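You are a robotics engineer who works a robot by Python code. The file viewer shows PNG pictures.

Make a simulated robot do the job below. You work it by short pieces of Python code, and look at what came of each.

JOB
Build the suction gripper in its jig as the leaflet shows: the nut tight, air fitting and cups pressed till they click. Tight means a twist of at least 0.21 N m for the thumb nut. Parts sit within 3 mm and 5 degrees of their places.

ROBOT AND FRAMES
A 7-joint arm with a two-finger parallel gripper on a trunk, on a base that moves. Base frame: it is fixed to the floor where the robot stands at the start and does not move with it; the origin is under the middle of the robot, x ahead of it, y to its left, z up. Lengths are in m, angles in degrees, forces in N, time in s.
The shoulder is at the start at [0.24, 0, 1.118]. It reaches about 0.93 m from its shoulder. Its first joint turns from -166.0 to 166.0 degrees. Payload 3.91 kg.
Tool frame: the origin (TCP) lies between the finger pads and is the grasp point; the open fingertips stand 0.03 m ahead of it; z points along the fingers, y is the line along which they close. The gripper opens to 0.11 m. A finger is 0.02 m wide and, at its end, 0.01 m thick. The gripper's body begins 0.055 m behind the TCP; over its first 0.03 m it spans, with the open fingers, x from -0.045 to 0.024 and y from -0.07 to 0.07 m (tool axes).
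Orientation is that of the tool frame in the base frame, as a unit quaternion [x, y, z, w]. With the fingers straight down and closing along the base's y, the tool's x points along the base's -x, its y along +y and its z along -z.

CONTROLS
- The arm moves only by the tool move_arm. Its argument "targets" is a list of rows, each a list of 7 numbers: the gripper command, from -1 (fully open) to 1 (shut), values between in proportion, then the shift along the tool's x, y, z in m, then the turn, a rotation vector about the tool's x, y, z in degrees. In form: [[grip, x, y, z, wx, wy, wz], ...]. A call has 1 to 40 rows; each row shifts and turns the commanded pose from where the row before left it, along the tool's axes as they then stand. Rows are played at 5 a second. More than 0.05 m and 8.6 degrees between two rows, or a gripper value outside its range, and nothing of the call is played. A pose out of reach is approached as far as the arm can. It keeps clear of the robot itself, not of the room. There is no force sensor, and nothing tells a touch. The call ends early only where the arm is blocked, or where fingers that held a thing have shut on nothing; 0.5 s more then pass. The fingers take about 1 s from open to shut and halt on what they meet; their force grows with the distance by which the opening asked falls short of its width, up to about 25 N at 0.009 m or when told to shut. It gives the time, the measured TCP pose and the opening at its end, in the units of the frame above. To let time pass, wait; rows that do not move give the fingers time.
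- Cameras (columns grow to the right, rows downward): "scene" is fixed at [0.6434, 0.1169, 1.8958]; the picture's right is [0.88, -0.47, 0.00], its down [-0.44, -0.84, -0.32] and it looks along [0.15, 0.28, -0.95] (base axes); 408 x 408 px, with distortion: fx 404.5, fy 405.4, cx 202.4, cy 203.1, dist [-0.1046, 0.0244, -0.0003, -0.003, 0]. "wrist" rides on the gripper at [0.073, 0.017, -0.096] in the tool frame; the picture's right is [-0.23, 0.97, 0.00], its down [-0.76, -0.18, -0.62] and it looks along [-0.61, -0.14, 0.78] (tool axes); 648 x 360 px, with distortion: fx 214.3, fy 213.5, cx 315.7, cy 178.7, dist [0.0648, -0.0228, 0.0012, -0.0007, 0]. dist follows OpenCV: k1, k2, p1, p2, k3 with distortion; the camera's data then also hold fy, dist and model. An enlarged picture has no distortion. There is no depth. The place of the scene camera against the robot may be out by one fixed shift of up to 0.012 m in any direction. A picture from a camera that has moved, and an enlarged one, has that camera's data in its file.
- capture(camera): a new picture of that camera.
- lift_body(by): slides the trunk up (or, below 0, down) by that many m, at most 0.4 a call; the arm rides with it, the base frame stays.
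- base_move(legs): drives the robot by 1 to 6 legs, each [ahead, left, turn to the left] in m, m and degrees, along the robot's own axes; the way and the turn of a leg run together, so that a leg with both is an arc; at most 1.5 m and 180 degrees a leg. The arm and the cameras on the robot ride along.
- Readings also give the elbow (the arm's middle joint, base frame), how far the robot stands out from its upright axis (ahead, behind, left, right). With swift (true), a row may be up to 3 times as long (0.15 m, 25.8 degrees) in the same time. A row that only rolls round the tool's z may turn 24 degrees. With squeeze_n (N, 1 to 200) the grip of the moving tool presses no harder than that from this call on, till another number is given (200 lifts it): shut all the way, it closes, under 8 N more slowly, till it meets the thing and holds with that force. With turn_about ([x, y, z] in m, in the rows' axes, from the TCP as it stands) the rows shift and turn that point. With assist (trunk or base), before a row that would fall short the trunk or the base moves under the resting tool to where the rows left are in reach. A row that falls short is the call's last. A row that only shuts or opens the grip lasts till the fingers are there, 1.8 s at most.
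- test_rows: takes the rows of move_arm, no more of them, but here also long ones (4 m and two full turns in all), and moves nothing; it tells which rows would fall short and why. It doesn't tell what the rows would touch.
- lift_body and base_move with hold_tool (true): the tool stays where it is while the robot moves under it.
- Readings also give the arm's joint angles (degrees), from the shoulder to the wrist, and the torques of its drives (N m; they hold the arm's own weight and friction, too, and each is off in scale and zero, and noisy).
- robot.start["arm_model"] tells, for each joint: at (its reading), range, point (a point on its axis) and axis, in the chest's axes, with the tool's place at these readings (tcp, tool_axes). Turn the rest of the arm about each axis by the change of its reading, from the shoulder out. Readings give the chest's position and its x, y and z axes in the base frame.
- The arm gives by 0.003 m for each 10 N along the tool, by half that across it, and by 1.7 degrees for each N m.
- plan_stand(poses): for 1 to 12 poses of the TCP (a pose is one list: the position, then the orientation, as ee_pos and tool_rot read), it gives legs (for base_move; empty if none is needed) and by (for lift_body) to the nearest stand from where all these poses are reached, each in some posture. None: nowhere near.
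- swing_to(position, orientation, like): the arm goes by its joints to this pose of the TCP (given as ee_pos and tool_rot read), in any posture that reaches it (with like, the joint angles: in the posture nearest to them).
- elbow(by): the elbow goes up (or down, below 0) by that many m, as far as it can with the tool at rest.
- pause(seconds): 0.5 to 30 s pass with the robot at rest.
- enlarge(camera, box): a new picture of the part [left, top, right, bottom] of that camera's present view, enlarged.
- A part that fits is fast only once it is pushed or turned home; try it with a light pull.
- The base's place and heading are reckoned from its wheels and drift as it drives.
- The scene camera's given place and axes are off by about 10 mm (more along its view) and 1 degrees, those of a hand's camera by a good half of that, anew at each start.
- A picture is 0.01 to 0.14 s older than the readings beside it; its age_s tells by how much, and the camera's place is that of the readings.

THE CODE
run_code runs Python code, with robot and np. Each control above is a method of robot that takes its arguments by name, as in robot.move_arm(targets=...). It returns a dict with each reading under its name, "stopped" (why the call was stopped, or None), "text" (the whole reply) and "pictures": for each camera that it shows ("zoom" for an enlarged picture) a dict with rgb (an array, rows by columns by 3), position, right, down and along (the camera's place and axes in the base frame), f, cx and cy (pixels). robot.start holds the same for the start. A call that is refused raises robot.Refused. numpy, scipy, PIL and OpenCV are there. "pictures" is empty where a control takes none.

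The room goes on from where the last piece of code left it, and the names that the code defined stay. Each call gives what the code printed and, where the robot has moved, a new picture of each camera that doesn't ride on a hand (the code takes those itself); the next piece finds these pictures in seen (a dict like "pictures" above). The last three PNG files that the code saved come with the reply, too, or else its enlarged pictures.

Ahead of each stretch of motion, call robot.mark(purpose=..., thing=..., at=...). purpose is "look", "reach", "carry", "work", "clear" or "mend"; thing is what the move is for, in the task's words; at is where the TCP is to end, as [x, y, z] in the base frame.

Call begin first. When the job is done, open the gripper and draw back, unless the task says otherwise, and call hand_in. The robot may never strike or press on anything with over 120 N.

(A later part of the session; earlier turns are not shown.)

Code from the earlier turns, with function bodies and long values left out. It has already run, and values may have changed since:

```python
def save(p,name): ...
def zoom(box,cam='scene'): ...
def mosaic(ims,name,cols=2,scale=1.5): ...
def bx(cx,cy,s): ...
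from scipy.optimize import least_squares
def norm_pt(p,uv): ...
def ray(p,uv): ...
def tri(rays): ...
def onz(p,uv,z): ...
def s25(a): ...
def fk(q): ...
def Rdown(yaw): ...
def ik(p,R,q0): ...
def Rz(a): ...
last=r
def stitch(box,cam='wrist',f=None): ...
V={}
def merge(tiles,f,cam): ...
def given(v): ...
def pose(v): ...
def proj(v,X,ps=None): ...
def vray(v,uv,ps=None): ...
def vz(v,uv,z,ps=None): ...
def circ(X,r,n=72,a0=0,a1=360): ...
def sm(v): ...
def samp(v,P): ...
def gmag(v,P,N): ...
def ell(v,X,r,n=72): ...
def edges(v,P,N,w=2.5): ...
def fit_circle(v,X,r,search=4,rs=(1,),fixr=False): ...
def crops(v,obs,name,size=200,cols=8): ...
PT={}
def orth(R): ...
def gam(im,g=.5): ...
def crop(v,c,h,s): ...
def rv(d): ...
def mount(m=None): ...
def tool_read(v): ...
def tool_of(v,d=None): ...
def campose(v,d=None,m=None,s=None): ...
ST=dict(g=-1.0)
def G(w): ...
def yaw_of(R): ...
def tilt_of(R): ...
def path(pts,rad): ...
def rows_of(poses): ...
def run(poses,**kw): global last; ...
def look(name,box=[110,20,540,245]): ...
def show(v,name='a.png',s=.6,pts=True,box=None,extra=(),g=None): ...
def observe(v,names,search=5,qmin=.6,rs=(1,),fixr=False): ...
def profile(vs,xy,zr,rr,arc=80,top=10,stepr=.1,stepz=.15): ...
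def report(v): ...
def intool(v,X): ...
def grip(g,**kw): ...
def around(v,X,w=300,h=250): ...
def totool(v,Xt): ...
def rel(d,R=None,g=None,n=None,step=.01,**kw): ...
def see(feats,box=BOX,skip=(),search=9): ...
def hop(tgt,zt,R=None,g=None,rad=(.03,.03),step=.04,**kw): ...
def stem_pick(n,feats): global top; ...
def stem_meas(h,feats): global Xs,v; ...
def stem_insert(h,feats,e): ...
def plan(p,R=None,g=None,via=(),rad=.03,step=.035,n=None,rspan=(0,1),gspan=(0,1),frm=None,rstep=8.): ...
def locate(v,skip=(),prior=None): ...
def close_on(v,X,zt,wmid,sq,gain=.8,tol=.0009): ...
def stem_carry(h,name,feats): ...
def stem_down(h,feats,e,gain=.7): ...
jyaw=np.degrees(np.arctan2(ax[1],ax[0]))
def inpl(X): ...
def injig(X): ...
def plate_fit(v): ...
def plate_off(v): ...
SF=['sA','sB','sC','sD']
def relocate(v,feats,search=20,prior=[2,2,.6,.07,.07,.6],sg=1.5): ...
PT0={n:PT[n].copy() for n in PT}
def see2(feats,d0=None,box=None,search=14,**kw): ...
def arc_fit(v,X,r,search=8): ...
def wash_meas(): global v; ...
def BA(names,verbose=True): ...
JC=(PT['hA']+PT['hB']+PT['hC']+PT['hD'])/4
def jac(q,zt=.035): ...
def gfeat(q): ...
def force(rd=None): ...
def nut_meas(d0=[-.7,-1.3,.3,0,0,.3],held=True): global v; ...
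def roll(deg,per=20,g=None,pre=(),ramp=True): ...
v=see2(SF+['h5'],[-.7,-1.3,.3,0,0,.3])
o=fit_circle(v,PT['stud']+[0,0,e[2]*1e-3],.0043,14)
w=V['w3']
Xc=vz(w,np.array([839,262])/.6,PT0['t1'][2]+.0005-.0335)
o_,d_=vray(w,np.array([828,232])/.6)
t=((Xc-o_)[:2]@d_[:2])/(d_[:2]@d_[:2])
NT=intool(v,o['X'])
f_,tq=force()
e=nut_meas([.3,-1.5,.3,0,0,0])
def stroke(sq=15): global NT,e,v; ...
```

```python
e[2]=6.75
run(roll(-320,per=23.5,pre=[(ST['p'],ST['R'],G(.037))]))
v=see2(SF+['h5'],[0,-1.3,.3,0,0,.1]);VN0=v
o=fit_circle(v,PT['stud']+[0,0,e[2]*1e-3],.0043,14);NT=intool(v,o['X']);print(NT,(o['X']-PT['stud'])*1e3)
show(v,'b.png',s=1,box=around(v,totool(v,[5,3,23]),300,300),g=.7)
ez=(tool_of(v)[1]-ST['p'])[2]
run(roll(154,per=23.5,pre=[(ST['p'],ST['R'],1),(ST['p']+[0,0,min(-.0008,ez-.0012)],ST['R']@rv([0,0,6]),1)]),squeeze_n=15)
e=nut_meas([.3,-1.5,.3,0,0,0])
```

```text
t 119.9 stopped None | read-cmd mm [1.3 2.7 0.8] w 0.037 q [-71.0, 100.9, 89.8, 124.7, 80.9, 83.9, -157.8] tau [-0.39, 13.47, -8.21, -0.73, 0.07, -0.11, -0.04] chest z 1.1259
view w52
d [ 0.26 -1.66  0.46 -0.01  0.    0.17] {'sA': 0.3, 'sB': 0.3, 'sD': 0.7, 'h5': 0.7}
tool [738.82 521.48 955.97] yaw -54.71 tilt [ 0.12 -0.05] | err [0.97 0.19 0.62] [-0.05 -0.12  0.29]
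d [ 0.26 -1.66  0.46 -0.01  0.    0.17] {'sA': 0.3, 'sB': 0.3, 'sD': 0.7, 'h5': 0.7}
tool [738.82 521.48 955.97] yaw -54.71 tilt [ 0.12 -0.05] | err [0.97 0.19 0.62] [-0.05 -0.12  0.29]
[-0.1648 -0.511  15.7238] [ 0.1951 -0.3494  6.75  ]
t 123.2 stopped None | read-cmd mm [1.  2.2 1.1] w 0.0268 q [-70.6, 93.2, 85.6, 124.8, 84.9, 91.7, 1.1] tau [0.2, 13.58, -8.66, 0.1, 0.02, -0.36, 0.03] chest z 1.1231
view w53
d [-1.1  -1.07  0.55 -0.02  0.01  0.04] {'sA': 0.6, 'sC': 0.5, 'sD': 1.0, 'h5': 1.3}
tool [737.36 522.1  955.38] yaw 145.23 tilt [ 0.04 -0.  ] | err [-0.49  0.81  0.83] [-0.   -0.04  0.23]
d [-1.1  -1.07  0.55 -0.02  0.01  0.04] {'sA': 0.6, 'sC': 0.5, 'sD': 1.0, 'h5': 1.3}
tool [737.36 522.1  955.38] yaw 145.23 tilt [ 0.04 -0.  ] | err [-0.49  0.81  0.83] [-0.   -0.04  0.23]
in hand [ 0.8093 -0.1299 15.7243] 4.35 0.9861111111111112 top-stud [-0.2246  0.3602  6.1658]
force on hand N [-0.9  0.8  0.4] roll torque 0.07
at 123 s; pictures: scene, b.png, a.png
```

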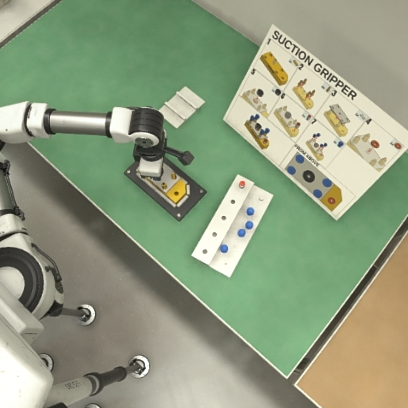

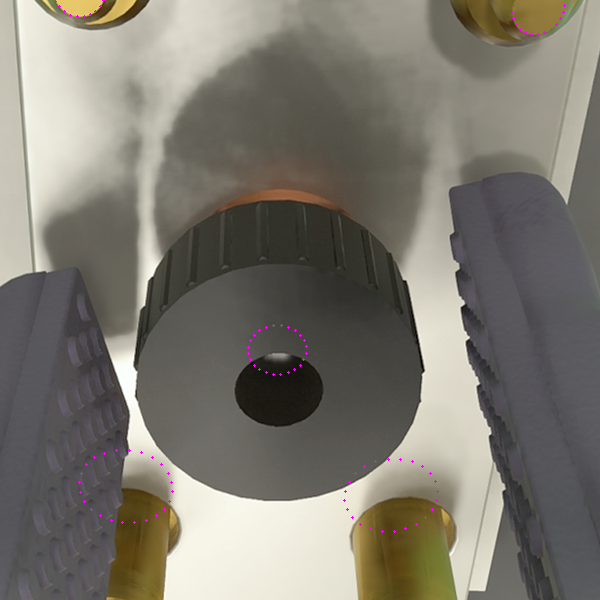

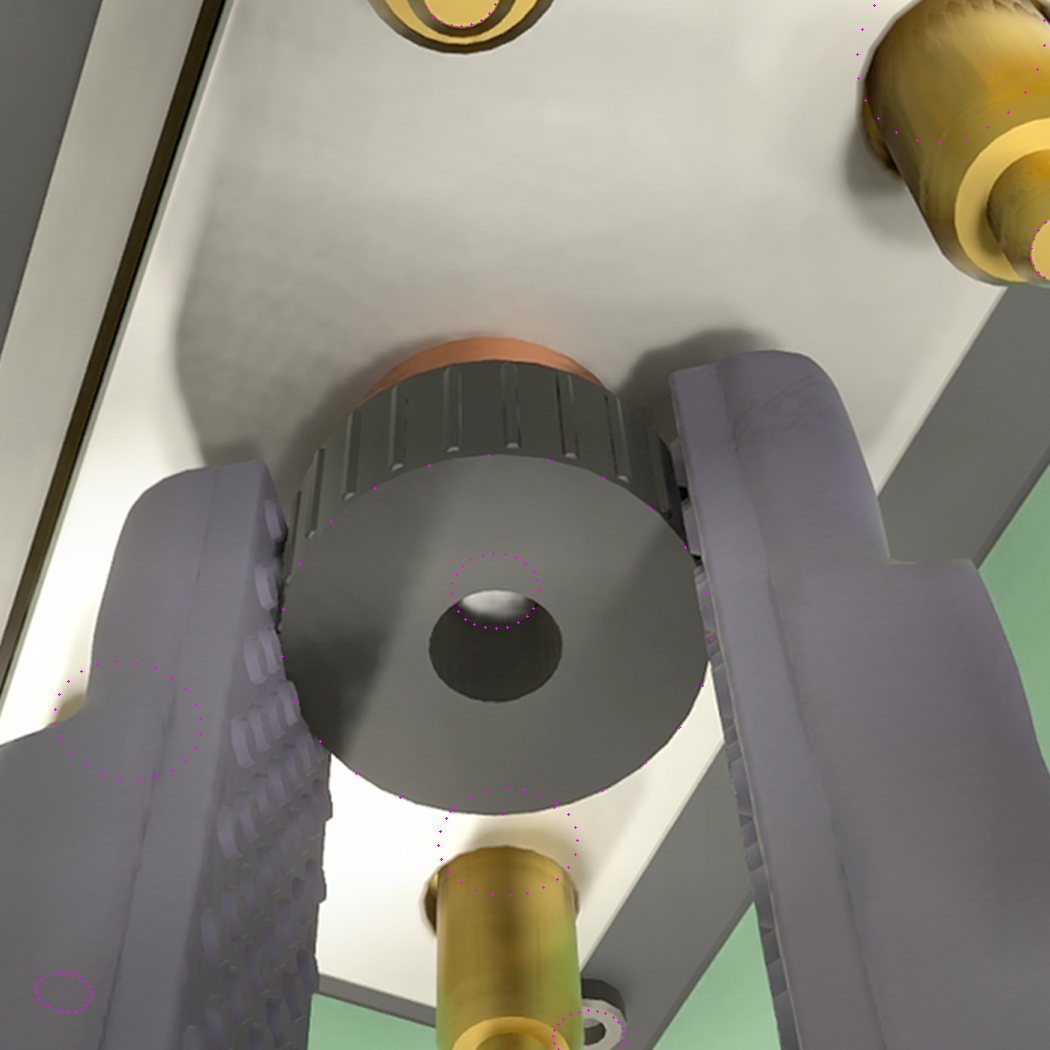

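```python
run(roll(74,per=20,pre=[(ST['p']+[0,0,-.0004],ST['R']@rv([0,0,6]),1)]))
f_,tq=force()
if abs(tq)<.13:
    run(roll(80,per=20))
e=nut_meas([.3,-1.5,.3,0,0,0])
```

```text
t 124.7 stopped None | read-cmd mm [0.8 2.2 1.9] w 0.0271 q [-70.3, 89.5, 85.0, 124.6, 87.5, 94.2, 80.8] tau [-0.68, 14.27, -8.17, 1.09, -0.45, 0.26, 0.13] chest z 1.1309
force on hand N [ 2.3  0.9 -0.5] roll torque 0.17
view w54
d [ 0.16 -0.61 -0.14  0.01  0.01  0.47] {'sA': 0.3, 'sC': 1.1, 'sD': 0.5, 'h5': 1.1}
tool [739.01 522.88 955.38] yaw 65.98 tilt [ 0.16 -0.27] | err [1.16 1.59 1.23] [-0.27 -0.15  0.98]
d [ 0.16 -0.61 -0.14  0.01  0.01  0.47] {'sA': 0.3, 'sC': 1.1, 'sD': 0.5, 'h5': 1.1}
tool [739.01 522.88 955.38] yaw 65.98 tilt [ 0.16 -0.27] | err [1.16 1.59 1.23] [-0.27 -0.15  0.98]
in hand [ 1.07   -0.0574 15.7258] 4.35 1.0 top-stud [0.3372 0.4204 6.1679]
force on hand N [ 2.3  0.9 -0.5] roll torque 0.17
at 125 s; pictures: scene, a.png
```

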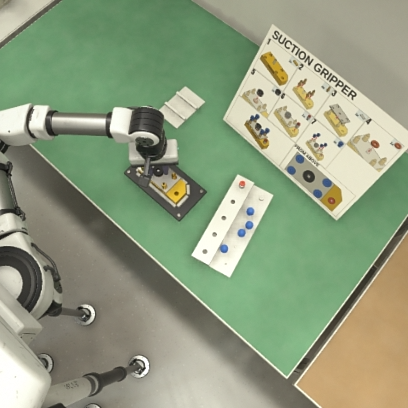

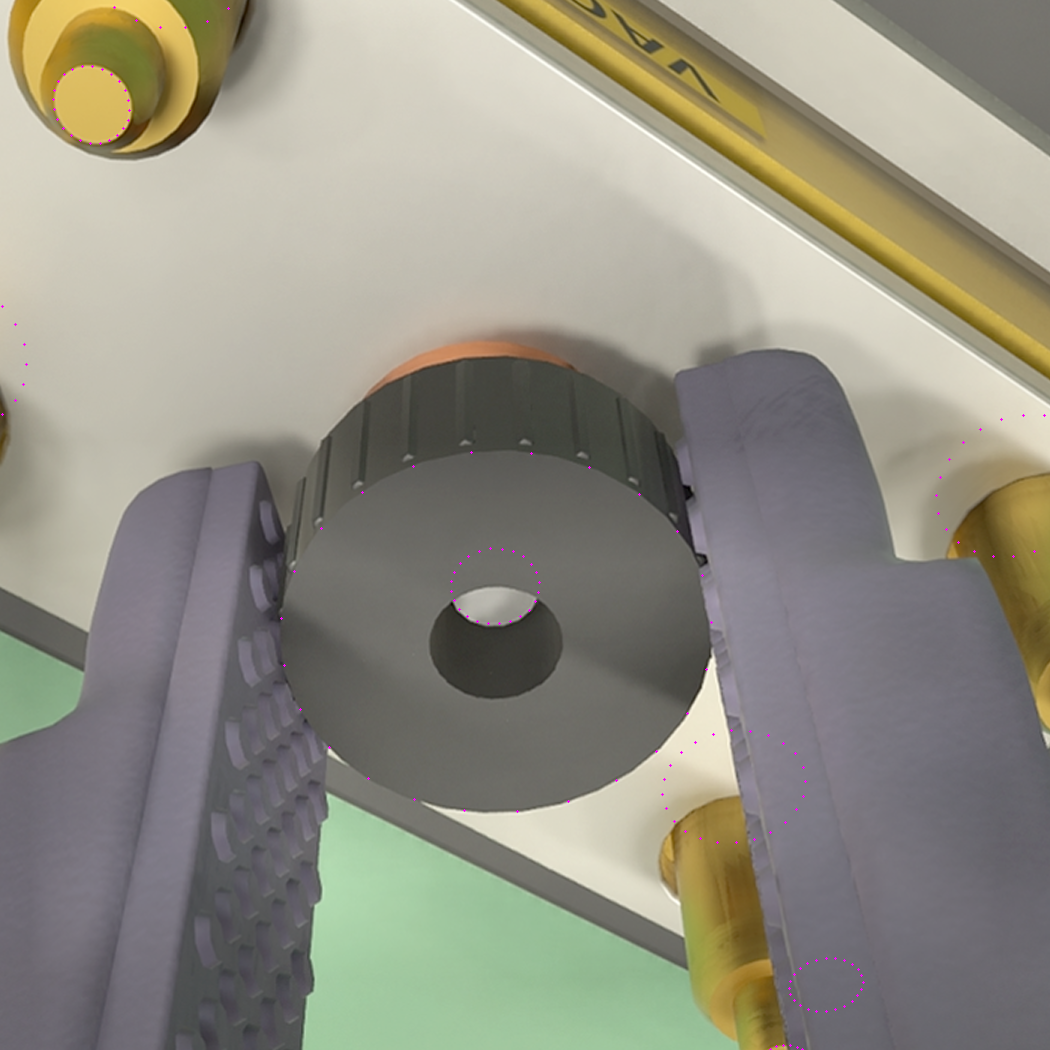

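```python
VN1=v
run(roll(20,per=7,pre=[(ST['p'],ST['R'],1)]),squeeze_n=200)
e=nut_meas([.3,-1.,.3,0,0,.3]);VN2=v
```

```text
t 126.0 stopped None | read-cmd mm [0.7 2.  1.8] w 0.0267 q [-70.4, 89.4, 84.9, 124.8, 87.7, 94.2, 100.4] tau [-1.2, 14.3, -7.93, 0.24, -0.1, 0.85, 0.32] chest z 1.1308
view w55
d [-0.01 -1.    0.37 -0.02  0.01  0.45] {'sA': 0.5, 'sC': 1.1, 'sD': 0.8, 'h5': 1.2}
tool [739.19 522.47 955.3 ] yaw 46.33 tilt [ 0.35 -0.05] | err [1.34 1.17 1.15] [-0.06 -0.35  1.33]
d [-0.01 -1.    0.37 -0.02  0.01  0.45] {'sA': 0.5, 'sC': 1.1, 'sD': 0.8, 'h5': 1.2}
tool [739.19 522.47 955.3 ] yaw 46.33 tilt [ 0.35 -0.05] | err [1.34 1.17 1.15] [-0.06 -0.35  1.33]
in hand [ 0.8309 -0.1795 15.7186] 4.35 0.7916666666666666 top-stud [0.5107 0.3428 6.089 ]
force on hand N [ 3.4 -1.6 -0.2] roll torque 0.36
at 126 s; pictures: scene, a.png
```

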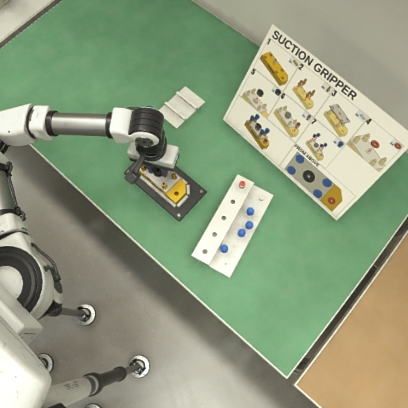

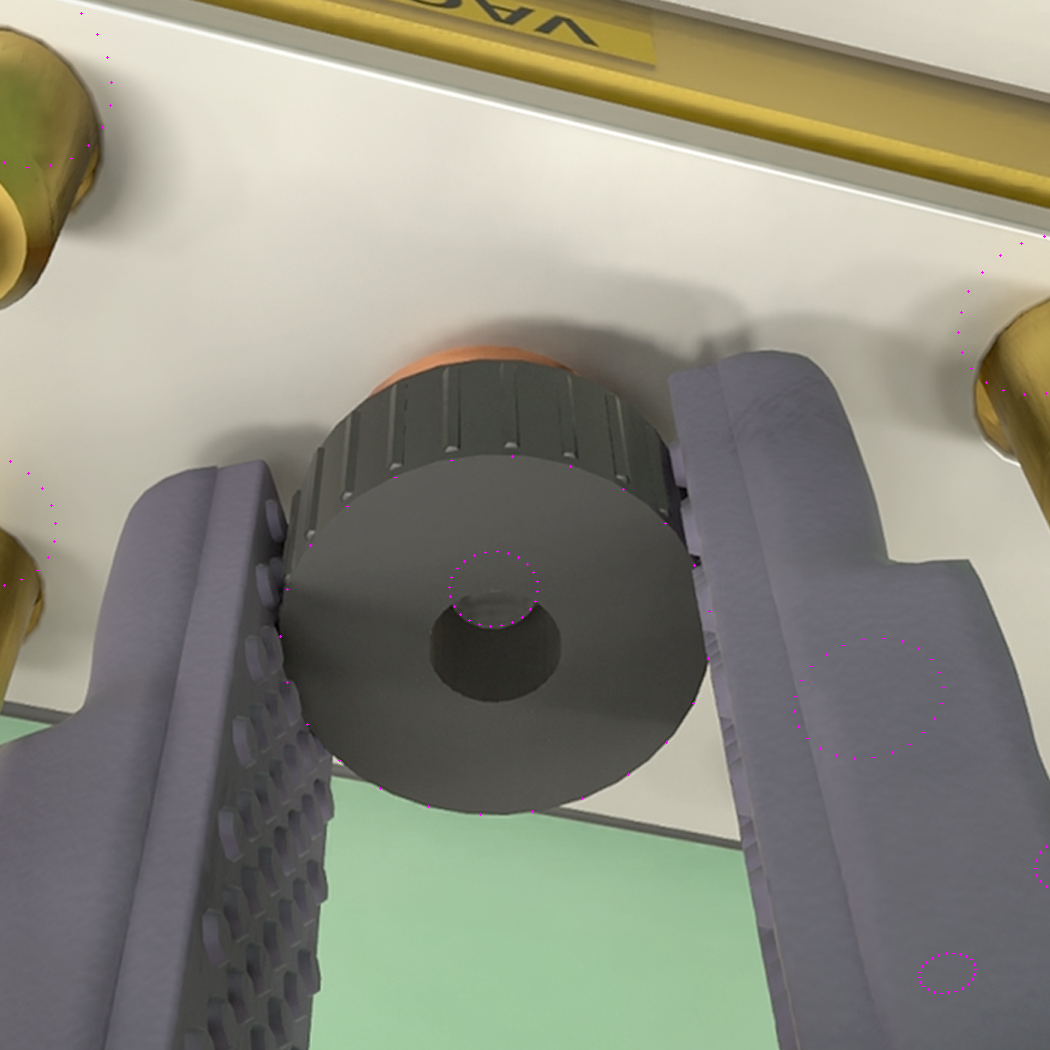

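```python
robot.mark(purpose='clear',thing='thumb nut',at=list(np.r_[ST['p'][:2],.99]))
grip(G(.037))
v=see2(SF+['h5'],[.3,-1.,.3,0,0,.4]);VN3=v;force()
tgt=np.r_[PT['fit'][:2],.931]
robot.mark(purpose='reach',thing='air fitting',at=list(tgt))
run(hop(tgt-[-.0003,.0015,.0003],.992,R=Rdown(110),g=G(.033),rad=(.018,.04),rspan=(.08,.92),gspan=(.2,.7)))
v=see(['fit','wpin','c4','c3','k4'],box=[60,0,620,245],search=18);print(intool(v,PT['fit']));show(v,s=.5);
```

```text
t 126.8 stopped None | read-cmd mm [0.3 1.5 1.4] w 0.0371 q [-70.5, 89.4, 84.9, 124.9, 87.7, 94.2, 101.0] tau [-0.29, 13.74, -8.53, -0.06, 0.0, -0.08, 0.01] chest z 1.1308
view w56
d [-0.61 -0.11 -0.2  -0.02  0.01  0.42] {'sA': 0.6, 'sC': 1.0, 'sD': 0.9, 'h5': 1.2}
tool [738.08 523.01 955.28] yaw 45.75 tilt [ 0.34 -0.04] | err [0.23 1.72 1.13] [-0.04 -0.34  0.75]
d [-0.61 -0.11 -0.2  -0.02  0.01  0.42] {'sA': 0.6, 'sC': 1.0, 'sD': 0.9, 'h5': 1.2}
tool [738.08 523.01 955.28] yaw 45.75 tilt [ 0.34 -0.04] | err [0.23 1.72 1.13] [-0.04 -0.34  0.75]
force on hand N [-0.1  0.1  0.1] roll torque 0.05
t 130.2 stopped None | read-cmd mm [-0.3  1.2  0.4] w 0.0347 q [-34.7, 92.3, 91.3, 97.3, 87.9, 88.4, 28.0] tau [-1.07, 18.2, -9.76, 0.27, -0.05, 0.0, 0.02] chest z 1.1308
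view w57
d [-0.24  0.52  0.47  0.06  0.06  0.07] {'fit': 1.2, 'wpin': 0.4, 'k4': 0.5}
tool [916.4  395.43 930.94] yaw 110.23 tilt [ 0.06 -0.07] | err [0.26 2.54 0.24] [-0.07 -0.05  0.23]
[ 0.7641  0.8915 12.9351]
at 130 s; pictures: scene, a.png
```

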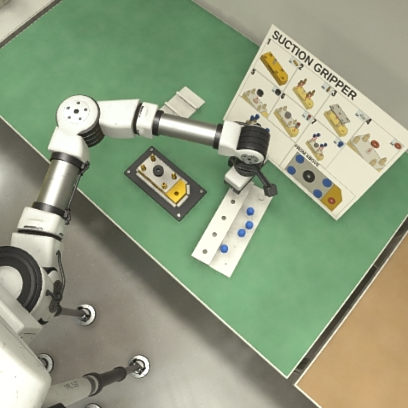

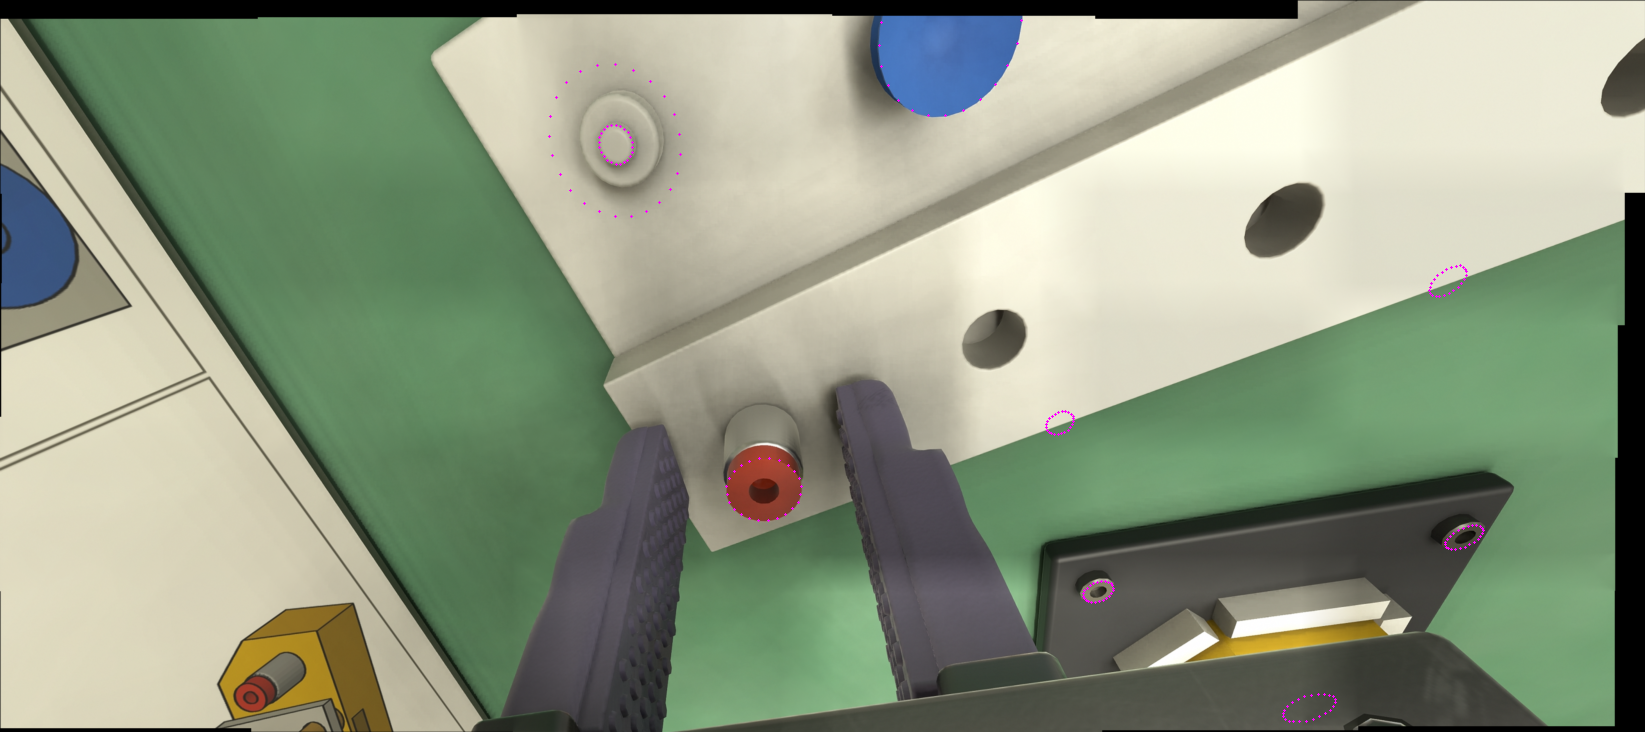

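```python
close_on(v,PT['fit'],.931,.026,200,gain=.7)
u=see(['wpin','k4','k3'],box=[160,0,620,245],search=14)
o=fit_circle(u,PT['fit'],.0072,10,fixr=True);FT=intool(u,o['X']);print(FT,o['r'],o['q'])
o2=fit_circle(u,o['X'],.003,2,(.9,.95,1,1.05));print(intool(u,o2['X']),o2['r'],o2['q']);FR=o2['r']
print(profile([v],PT['fit'][:2],(892,919),(6.5,9),top=6))
assert .014<last['gripper_width']<.018
tgt=np.r_[(PT['h5']-ST['R']@np.r_[FT[0],0,0]*1e-3)[:2],PT['h5'][2]+(FT[2]+21.3+12+4)*1e-3]
robot.mark(purpose='carry',thing='air fitting',at=list(tgt-[0,0,.016]))
run(hop(tgt-[.0004,.0008,.0005],.985,rad=(.035,.022)))
v=see2(SF+['h5'],[-.6,-.5,0,0,0,.4])
o=fit_circle(v,totool(v,FT),FR,6);Xs=o['X'];print(intool(v,Xs),o['q'],(Xs-PT['h5'])*1e3)
show(v,s=2,box=around(v,Xs-[0,0,.015],300,280),extra=[(Xs,.0072),(Xs-[0,0,.0213],.0083),(Xs-[0,0,.032],.005)]);
```

```text
t 131.4 stopped None | read-cmd mm [0.6 2.3 1.4] w 0.0145 q [-34.7, 92.3, 91.3, 97.4, 87.9, 88.4, 27.8] tau [-0.39, 17.47, -9.5, -0.07, -0.01, -0.1, -0.04] chest z 1.1308
view w58
d [-0.86  0.6  -0.11 -0.01 -0.01  0.08] {'wpin': 0.1, 'k4': 0.2}
tool [915.68 394.73 931.37] yaw 110.21 tilt [0.17 0.07] | err [-0.07  2.57  0.63] [ 0.07 -0.17  0.21]
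[ 0.1581 -0.1179 13.3735] 0.0072 0.7777777777777778
[ 0.1497 -0.0947 13.3735] 0.0029320732364308106 0.9027777777777778
[(913.1, 7.2, 3.65), (914.6, 7.9, 3.35), (898.0, 8.0, 3.34), (918.2, 7.2, 2.82), (901.0, 8.2, 1.8), (902.6, 8.2, 1.74)]
t 133.8 stopped None | read-cmd mm [1.5 0.6 1.3] w 0.0145 q [-61.4, 94.5, 85.4, 126.9, 83.7, 90.9, 24.7] tau [-0.4, 13.47, -8.42, -0.3, 0.07, -0.15, -0.08] chest z 1.1245
view w59
d [-0.27 -0.02  0.   -0.    0.   -0.  ] {'h5': 0.0}
tool [755.08 453.35 960.26] yaw 110.16 tilt [ 0.13 -0.05] | err [0.85 0.97 0.6 ] [-0.05 -0.13  0.16]
d [-0.27 -0.02  0.   -0.    0.   -0.  ] {'h5': 0.0}
tool [755.08 453.35 960.26] yaw 110.16 tilt [ 0.13 -0.05] | err [0.85 0.97 0.6 ] [-0.05 -0.13  0.16]
[ 0.1484 -0.0922 13.3735] 1.0 [ 0.5665  0.1956 37.3965]
at 134 s; pictures: scene, a.png
```

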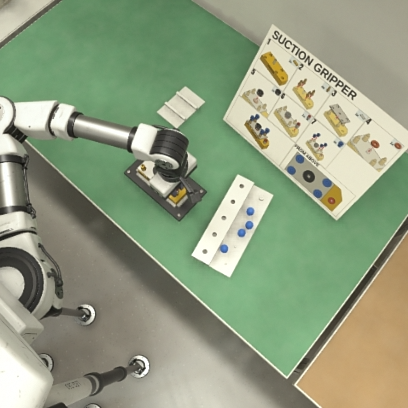

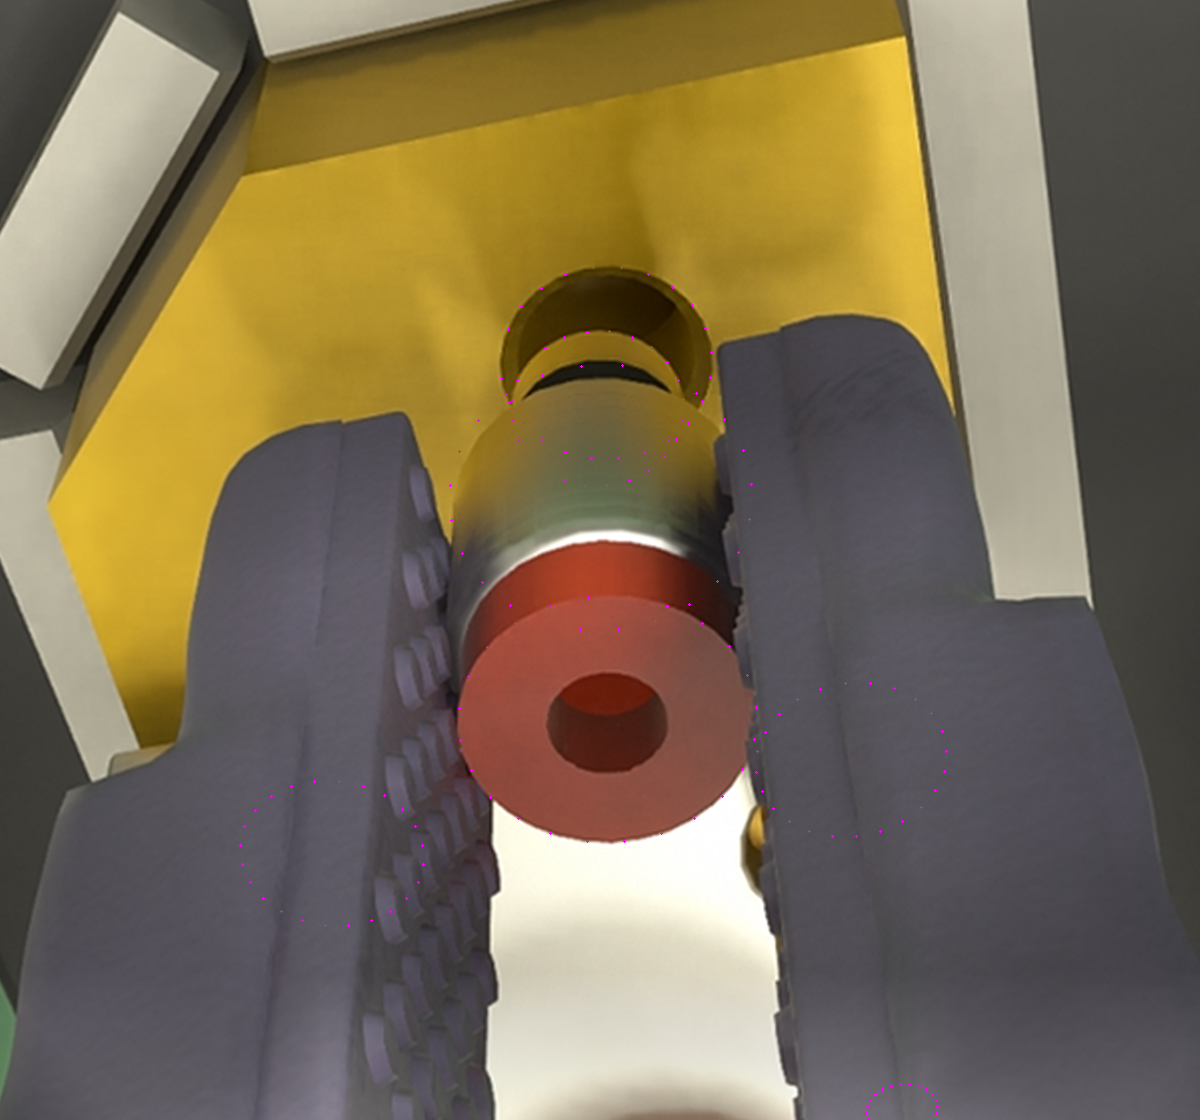

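```python
def fit_meas():
    global v
    v=see2(['k3','k4'],[-.5,.3,0,0,0,0],prior=[1,1,1,.06,.06,.1],sg=.5)
    o=fit_circle(v,totool(v,FT),FR,25);Xs=o['X'];h=intool(v,Xs)
    o_,d_=vray(v,o['uv'],mount());Xt=(o_+d_*(FT[0]*1e-3-o_[0])/d_[0])*1e3
    print('in hand',h,'if slid',Xt,'r',round(o['r']*1e3,3),'top-h5',(totool(v,Xt)-PT['h5'])*1e3);force()
    show(v,s=1.5,box=around(v,Xs-[0,0,.015],300,280),extra=[(Xs,.0072),(np.r_[Xs[:2],PT['h5'][2]],.008)])
relocate(v,['k3','k4'],16,prior=[1,1,1,.06,.06,.1],sg=.5)
q=ST['p']+np.array([-.4,-.1,-3])*1e-3
run([(q,ST['R'],1)]+plan(q-[0,0,.0138],step=.004,frm=(q,ST['R'],1)))
fit_meas()
```

```text
d [-0.77  0.19 -0.09  0.    0.   -0.01] {'k3': 0.0, 'k4': 0.0}
tool [754.59 453.56 960.17] yaw 110.15 tilt [ 0.13 -0.05] | err [0.36 1.18 0.51] [-0.05 -0.13  0.15]
t 135.4 stopped None | read-cmd mm [1.9 1.5 0.8] w 0.0145 q [-61.6, 93.5, 87.5, 127.3, 85.8, 89.7, 24.7] tau [-0.63, 13.98, -7.57, 0.07, 0.06, 0.02, -0.08] chest z 1.1246
view w60
d [-1.23 -0.09 -0.02 -0.    0.01 -0.09] {'k3': 0.1, 'k4': 0.1}
tool [753.88 454.12 944.42] yaw 110.17 tilt [0.15 0.  ] | err [0.05 1.84 1.56] [ 0.   -0.15  0.17]
d [-1.23 -0.09 -0.02 -0.    0.01 -0.09] {'k3': 0.1, 'k4': 0.1}
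tool [753.88 454.12 944.42] yaw 110.17 tilt [0.15 0.  ] | err [0.05 1.84 1.56] [ 0.   -0.15  0.17]
in hand [ 0.1474 -0.0922 13.3735] if slid [ 0.1581 -0.0903 13.3578] r 2.931 top-h5 [-0.6245  0.9676 21.5748]
force on hand N [ 0.2 -0.4  1.8] roll torque -0.04
at 135 s; pictures: scene, a.png
```

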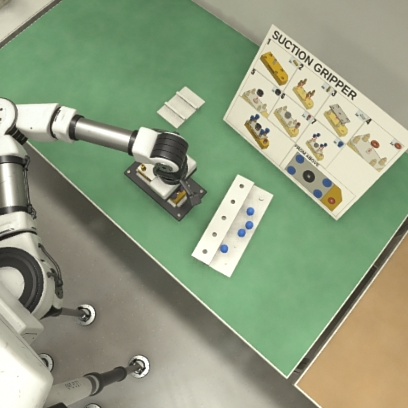

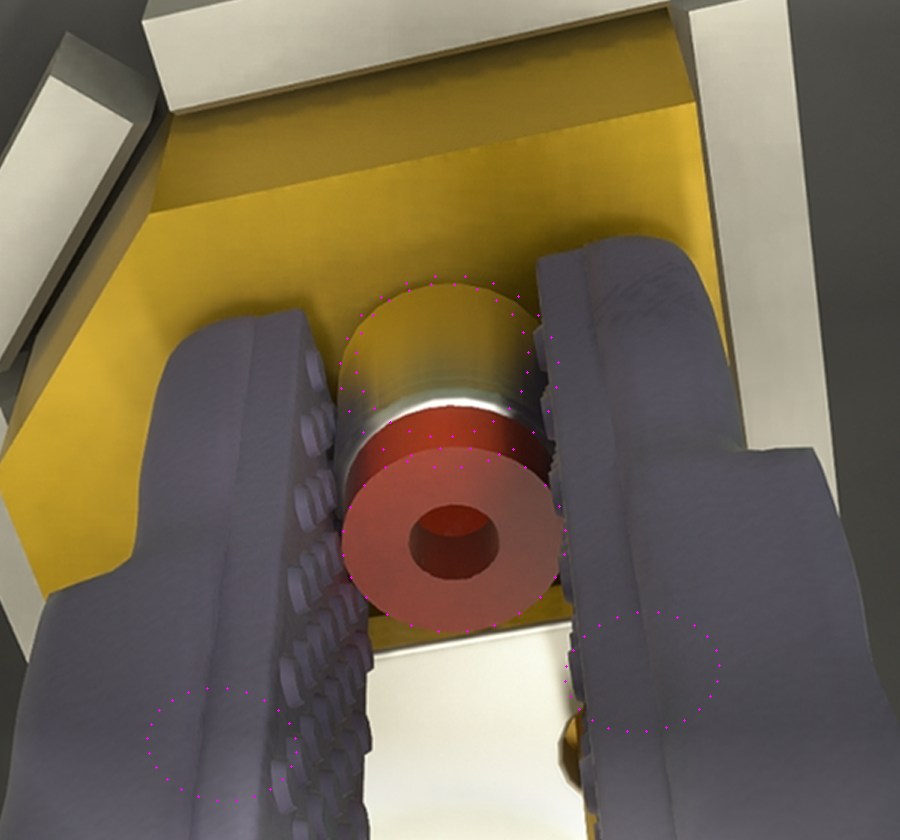

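```python
robot.mark(purpose='work',thing='air fitting',at=list(np.r_[PT['h5'][:2],.9428]))
rel([0,0,-6],step=.0025)
fit_meas()
```

```text
t 136.3 stopped None | read-cmd mm [0.5 0.  6.1] w 0.0145 q [-61.4, 93.4, 87.8, 127.2, 86.1, 89.6, 24.6] tau [-0.21, 10.71, -2.73, 0.4, 0.1, -0.24, -0.07] chest z 1.1252
view w61
d [-0.66  1.41  0.14  0.    0.    0.01] {'k3': 0.0, 'k4': 0.0}
tool [753.83 453.73 943.23] yaw 110.15 tilt [ 0.28 -0.06] | err [-0.    1.44  6.36] [-0.06 -0.28  0.15]
d [-0.66  1.41  0.14  0.    0.    0.01] {'k3': 0.0, 'k4': 0.0}
tool [753.83 453.73 943.23] yaw 110.15 tilt [ 0.28 -0.06] | err [-0.    1.44  6.37] [-0.06 -0.28  0.15]
in hand [ 0.1439 -0.0998 13.3734] if slid [ 0.1581 -0.0972 13.3526] r 2.929 top-h5 [-0.6436  0.5644 20.3876]
force on hand N [-0.7  0.3 17.1] roll torque -0.03
at 136 s; pictures: scene, a.png
```

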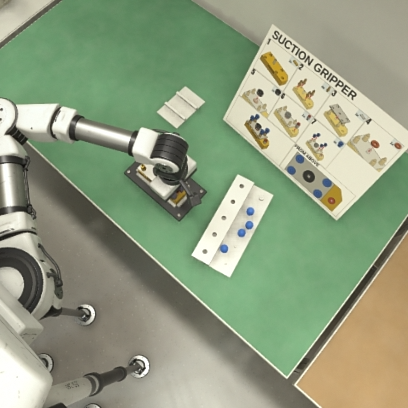

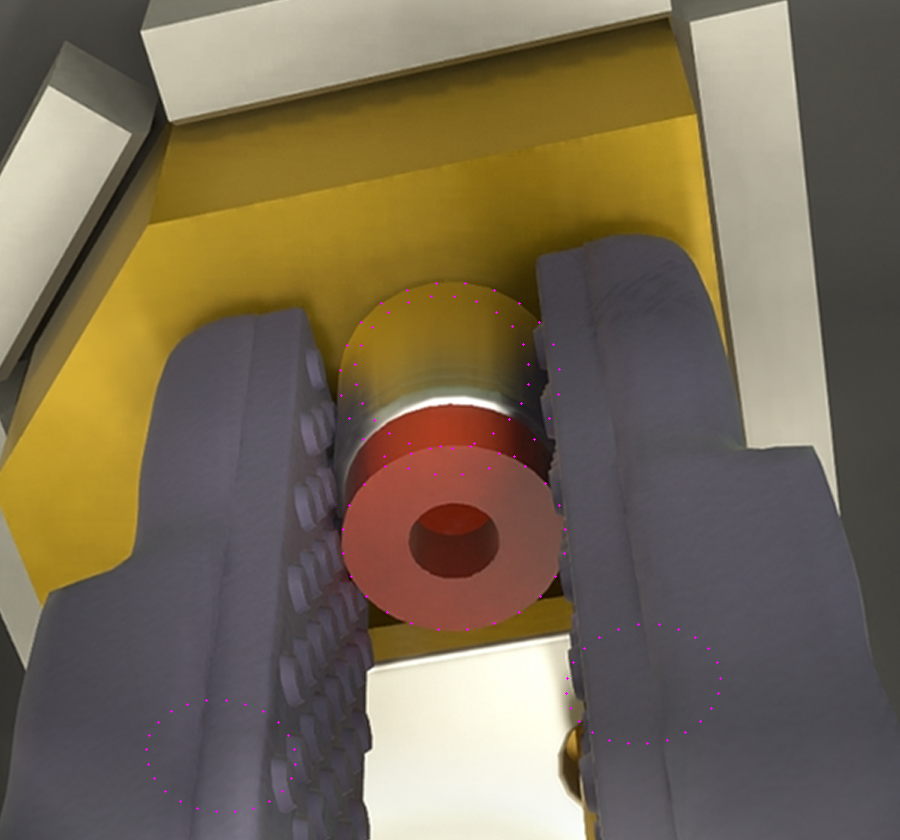

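```python
VF1=v
def body_edges(v,segs,prior=[1.5,1.5,1.5,.3,.3,.6]):
    d0=v['d'].copy()
    for w in (12,6,3):
        Ps=[];Es=[];Ns=[]
        for a,b in segs:
            X=JC+np.linspace(np.r_[a,0],np.r_[b,0],30)[3:-3]@Rz(jyaw).T*1e-3;P=proj(v,X,campose(v,d0));T=P[-1]-P[0];N=np.tile(np.array([T[1],-T[0]])/np.linalg.norm(T),(len(P),1))
            E,ok,g=edges(v,P,N,w);Ps.append(X[ok]);Es.append(E[ok]);Ns.append(N[ok])
        Ps,Es,Ns=map(np.vstack,(Ps,Es,Ns))
        s=least_squares(lambda d:np.r_[((proj(v,Ps,campose(v,d))-Es)*Ns).sum(1),(d-v['d'])/prior],d0,loss='soft_l1');d0=s.x
    print('body-based minus jig-based',(d0-v['d']).round(2),'rms',np.std(s.fun[:-6]).round(2));return tool_of(v,d0)
SEG=[((-85.7,27.9),(-85.7,-10.1)),((-85.7,-10.1),(-67.8,-27.9)),((-85.7,27.9),(-72,27.9))]
R_,p_=body_edges(v,SEG);print((p_+R_@FT*1e-3-PT['h5'])*1e3)
rel([0,0,7.0],step=.0035)
fit_meas()
R_,p_=body_edges(v,SEG);print((p_+R_@FT*1e-3-PT['h5'])*1e3)
```

```text
body-based minus jig-based [ 0.56  0.51 -1.05  0.06 -0.16  0.5 ] rms 0.18
[-0.0285  1.1011 19.3146]
t 137.1 stopped None | read-cmd mm [ 0.9  0.2 -0.9] w 0.0145 q [-61.5, 93.5, 87.6, 127.2, 85.8, 89.6, 24.7] tau [-1.42, 15.06, -9.42, -1.08, 0.18, 0.36, 0.0] chest z 1.1242
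view w62
d [-0.5  -0.24  0.04 -0.    0.   -0.04] {'k3': 0.0, 'k4': 0.1}
tool [754.15 453.72 943.37] yaw 110.14 tilt [0.13 0.06] | err [ 0.32  1.44 -0.49] [ 0.06 -0.13  0.14]
d [-0.5  -0.25  0.04 -0.    0.   -0.04] {'k3': 0.0, 'k4': 0.1}
tool [754.15 453.72 943.38] yaw 110.14 tilt [0.13 0.06] | err [ 0.32  1.44 -0.49] [ 0.06 -0.13  0.14]
in hand [ 0.1308 -0.0993 13.3735] if slid [ 0.1581 -0.0943 13.3334] r 2.932 top-h5 [-0.358   0.5836 20.5542]
force on hand N [ 0.8 -1.9 -4.1] roll torque 0.04
body-based minus jig-based [ 0.41  0.76 -1.74  0.06 -0.13  0.41] rms 0.14
[ 0.1099  1.3659 18.7765]
at 137 s; pictures: scene, a.png
```

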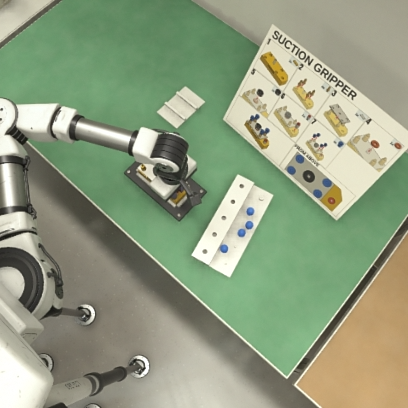

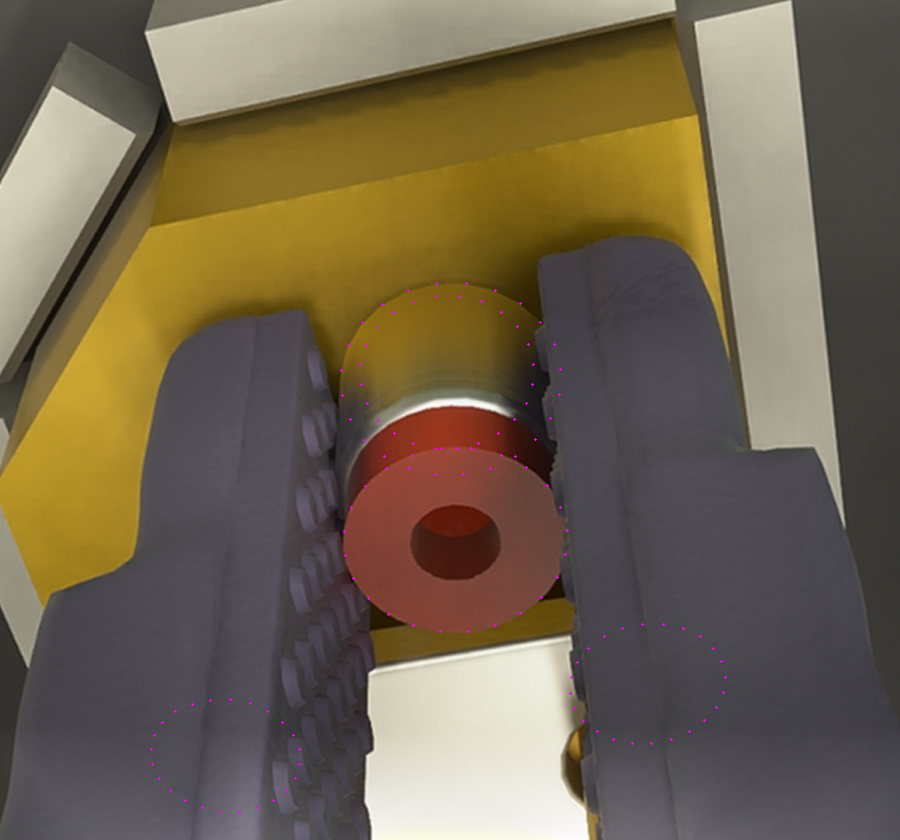

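```python
robot.mark(purpose='clear',thing='air fitting',at=list(np.r_[ST['p'][:2],.975]))
grip(G(.031))
v=see2(['k3','k4'],[-.5,.3,0,0,0,0],prior=[1,1,1,.06,.06,.1],sg=.5);VF2=v
show(v,'b.png',s=1,box=around(v,PT['h5']+[0,0,.01],400,350),pts=False,extra=[(PT['h5']+[-.0005,.0006,.0204],.0072)])
tgt=np.r_[PT['c4'][:2],.9375]
robot.mark(purpose='reach',thing='first cup',at=list(np.r_[tgt[:2],.92]))
run(hop(tgt-[-.0003,.0018,.0003],.98,R=Rdown(100),rad=(.018,.04),rspan=(.15,.85)))
CF=['c1','c2','c3','c4','wpin','k4','k3']
CB=[60,0,620,245]
v=see(CF,box=CB,search=18);print(intool(v,PT['c4']));show(v,s=.5);
```

```text
t 137.9 stopped None | read-cmd mm [1.  2.2 1.3] w 0.0309 q [-61.7, 93.6, 87.5, 127.3, 85.8, 89.7, 24.8] tau [-0.18, 14.13, -8.31, -0.17, -0.07, -0.03, -0.05] chest z 1.1246
view w63
d [-0.96 -0.19  0.04 -0.    0.01 -0.05] {'k3': 0.1, 'k4': 0.1}
tool [753.49 454.95 944.6 ] yaw 110.22 tilt [0.2  0.05] | err [-0.34  2.67  0.74] [ 0.05 -0.2   0.22]
d [-0.96 -0.19  0.04 -0.    0.01 -0.05] {'k3': 0.1, 'k4': 0.1}
tool [753.49 454.95 944.6 ] yaw 110.22 tilt [0.2  0.05] | err [-0.34  2.67  0.74] [ 0.05 -0.2   0.22]
t 140.4 stopped None | read-cmd mm [0.1 2.  2.4] w 0.0309 q [-29.2, 94.7, 90.2, 101.8, 85.5, 88.8, 28.0] tau [-0.35, 16.68, -9.29, -0.4, 0.03, -0.15, -0.03] chest z 1.1195
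view w64
d [-1.2   1.15 -0.51  0.05 -0.06 -0.02] {'c1': 0.1, 'c2': 0.0, 'c3': 0.2, 'c4': 0.5, 'wpin': 1.3}
tool [899.31 323.44 938.25] yaw 100.14 tilt [0.1  0.06] | err [-0.38  2.4   1.05] [ 0.06 -0.1   0.14]
[ 0.6274  0.0893 34.6828]
at 140 s; pictures: scene, b.png, a.png
```

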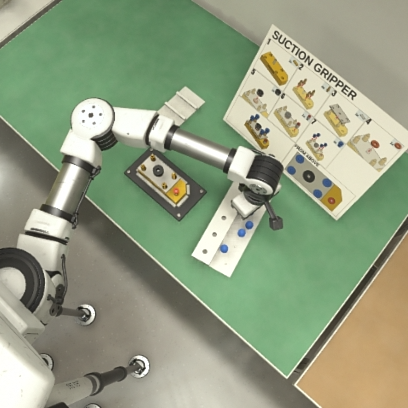

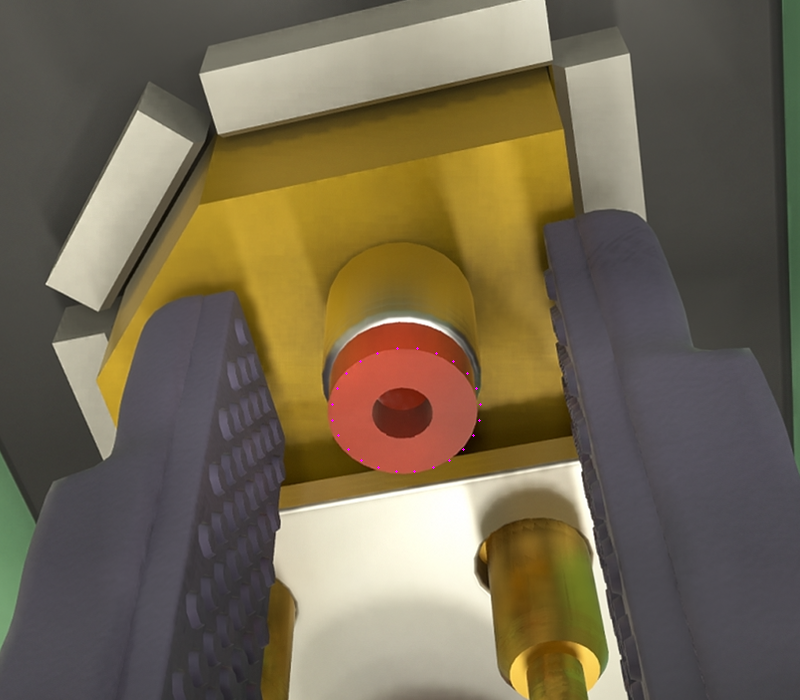

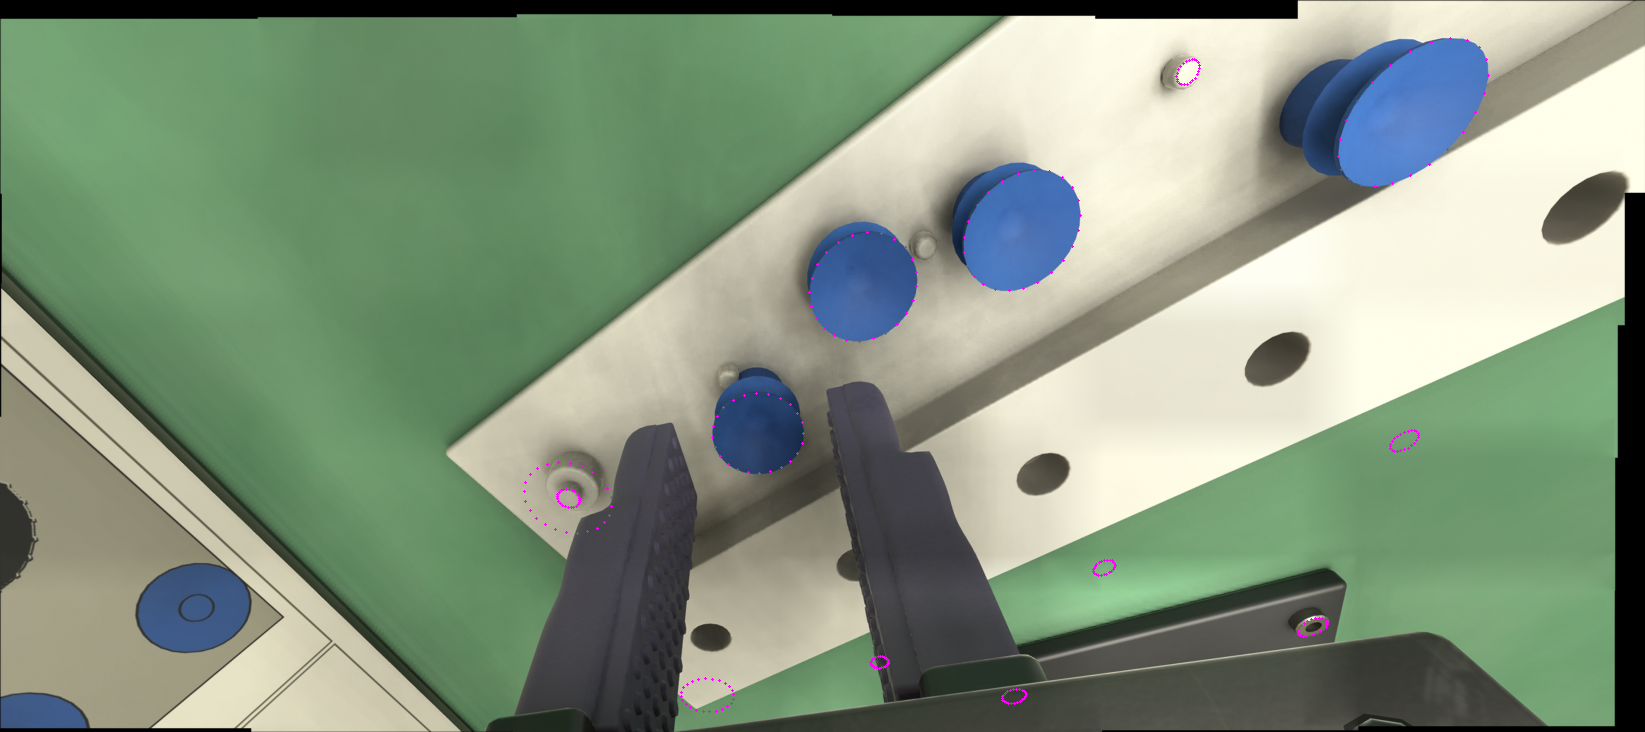

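```python
def cup_pick(n,feats):
    global CT,u
    R,p=tool_of(v);d=np.r_[PT[n][:2],.9195]-p;d[:2]*=.7
    ps=plan(ST['p']+d,step=.008)
    run(ps+[(ps[-1][0],ps[-1][1],1)],squeeze_n=22)
    u=see([f for f in feats if f!=n],box=CB,search=18)
    X=totool(u,intool(u,PT[n])*[1,0,1])
    o=fit_circle(u,X,.01,10,fixr=True);CT=intool(u,o['X']);o2=fit_circle(u,o['X'],.01,1);print('cup in hand',CT,o['q'],o2['r'],'moved',(o['X']-PT[n])*1e3);force()
    X=o['X'];show(u,s=2.5,box=around(u,X-[0,0,.008],200,200),pts=False,extra=[(X,.01),(X-[0,0,.009],.01),(X-[0,0,.021],.0066)],g=.7)
cup_pick('c4',CF)
```

```text
t 142.6 stopped None | read-cmd mm [1.5 2.9 1.2] w 0.0185 q [-28.9, 93.4, 91.9, 101.7, 87.1, 87.4, 28.0] tau [-0.39, 17.02, -9.35, -0.19, 0.03, -0.09, -0.03] chest z 1.1195
view w65
d [-0.67 -0.4   0.1  -0.01  0.01 -0.03] {'c1': 0.1, 'c2': 0.1, 'c3': 0.0}
tool [900.49 322.83 919.33] yaw 100.13 tilt [0.09 0.04] | err [0.74 2.2  0.88] [ 0.04 -0.09  0.13]
cup in hand [-1.0343 -0.1538 15.7672] 0.4444444444444444 0.010143074226380139 moved [1.0905 1.0437 0.0018]
force on hand N [-0.1 -0.   0.1] roll torque 0.01
at 143 s; pictures: scene, a.png
```

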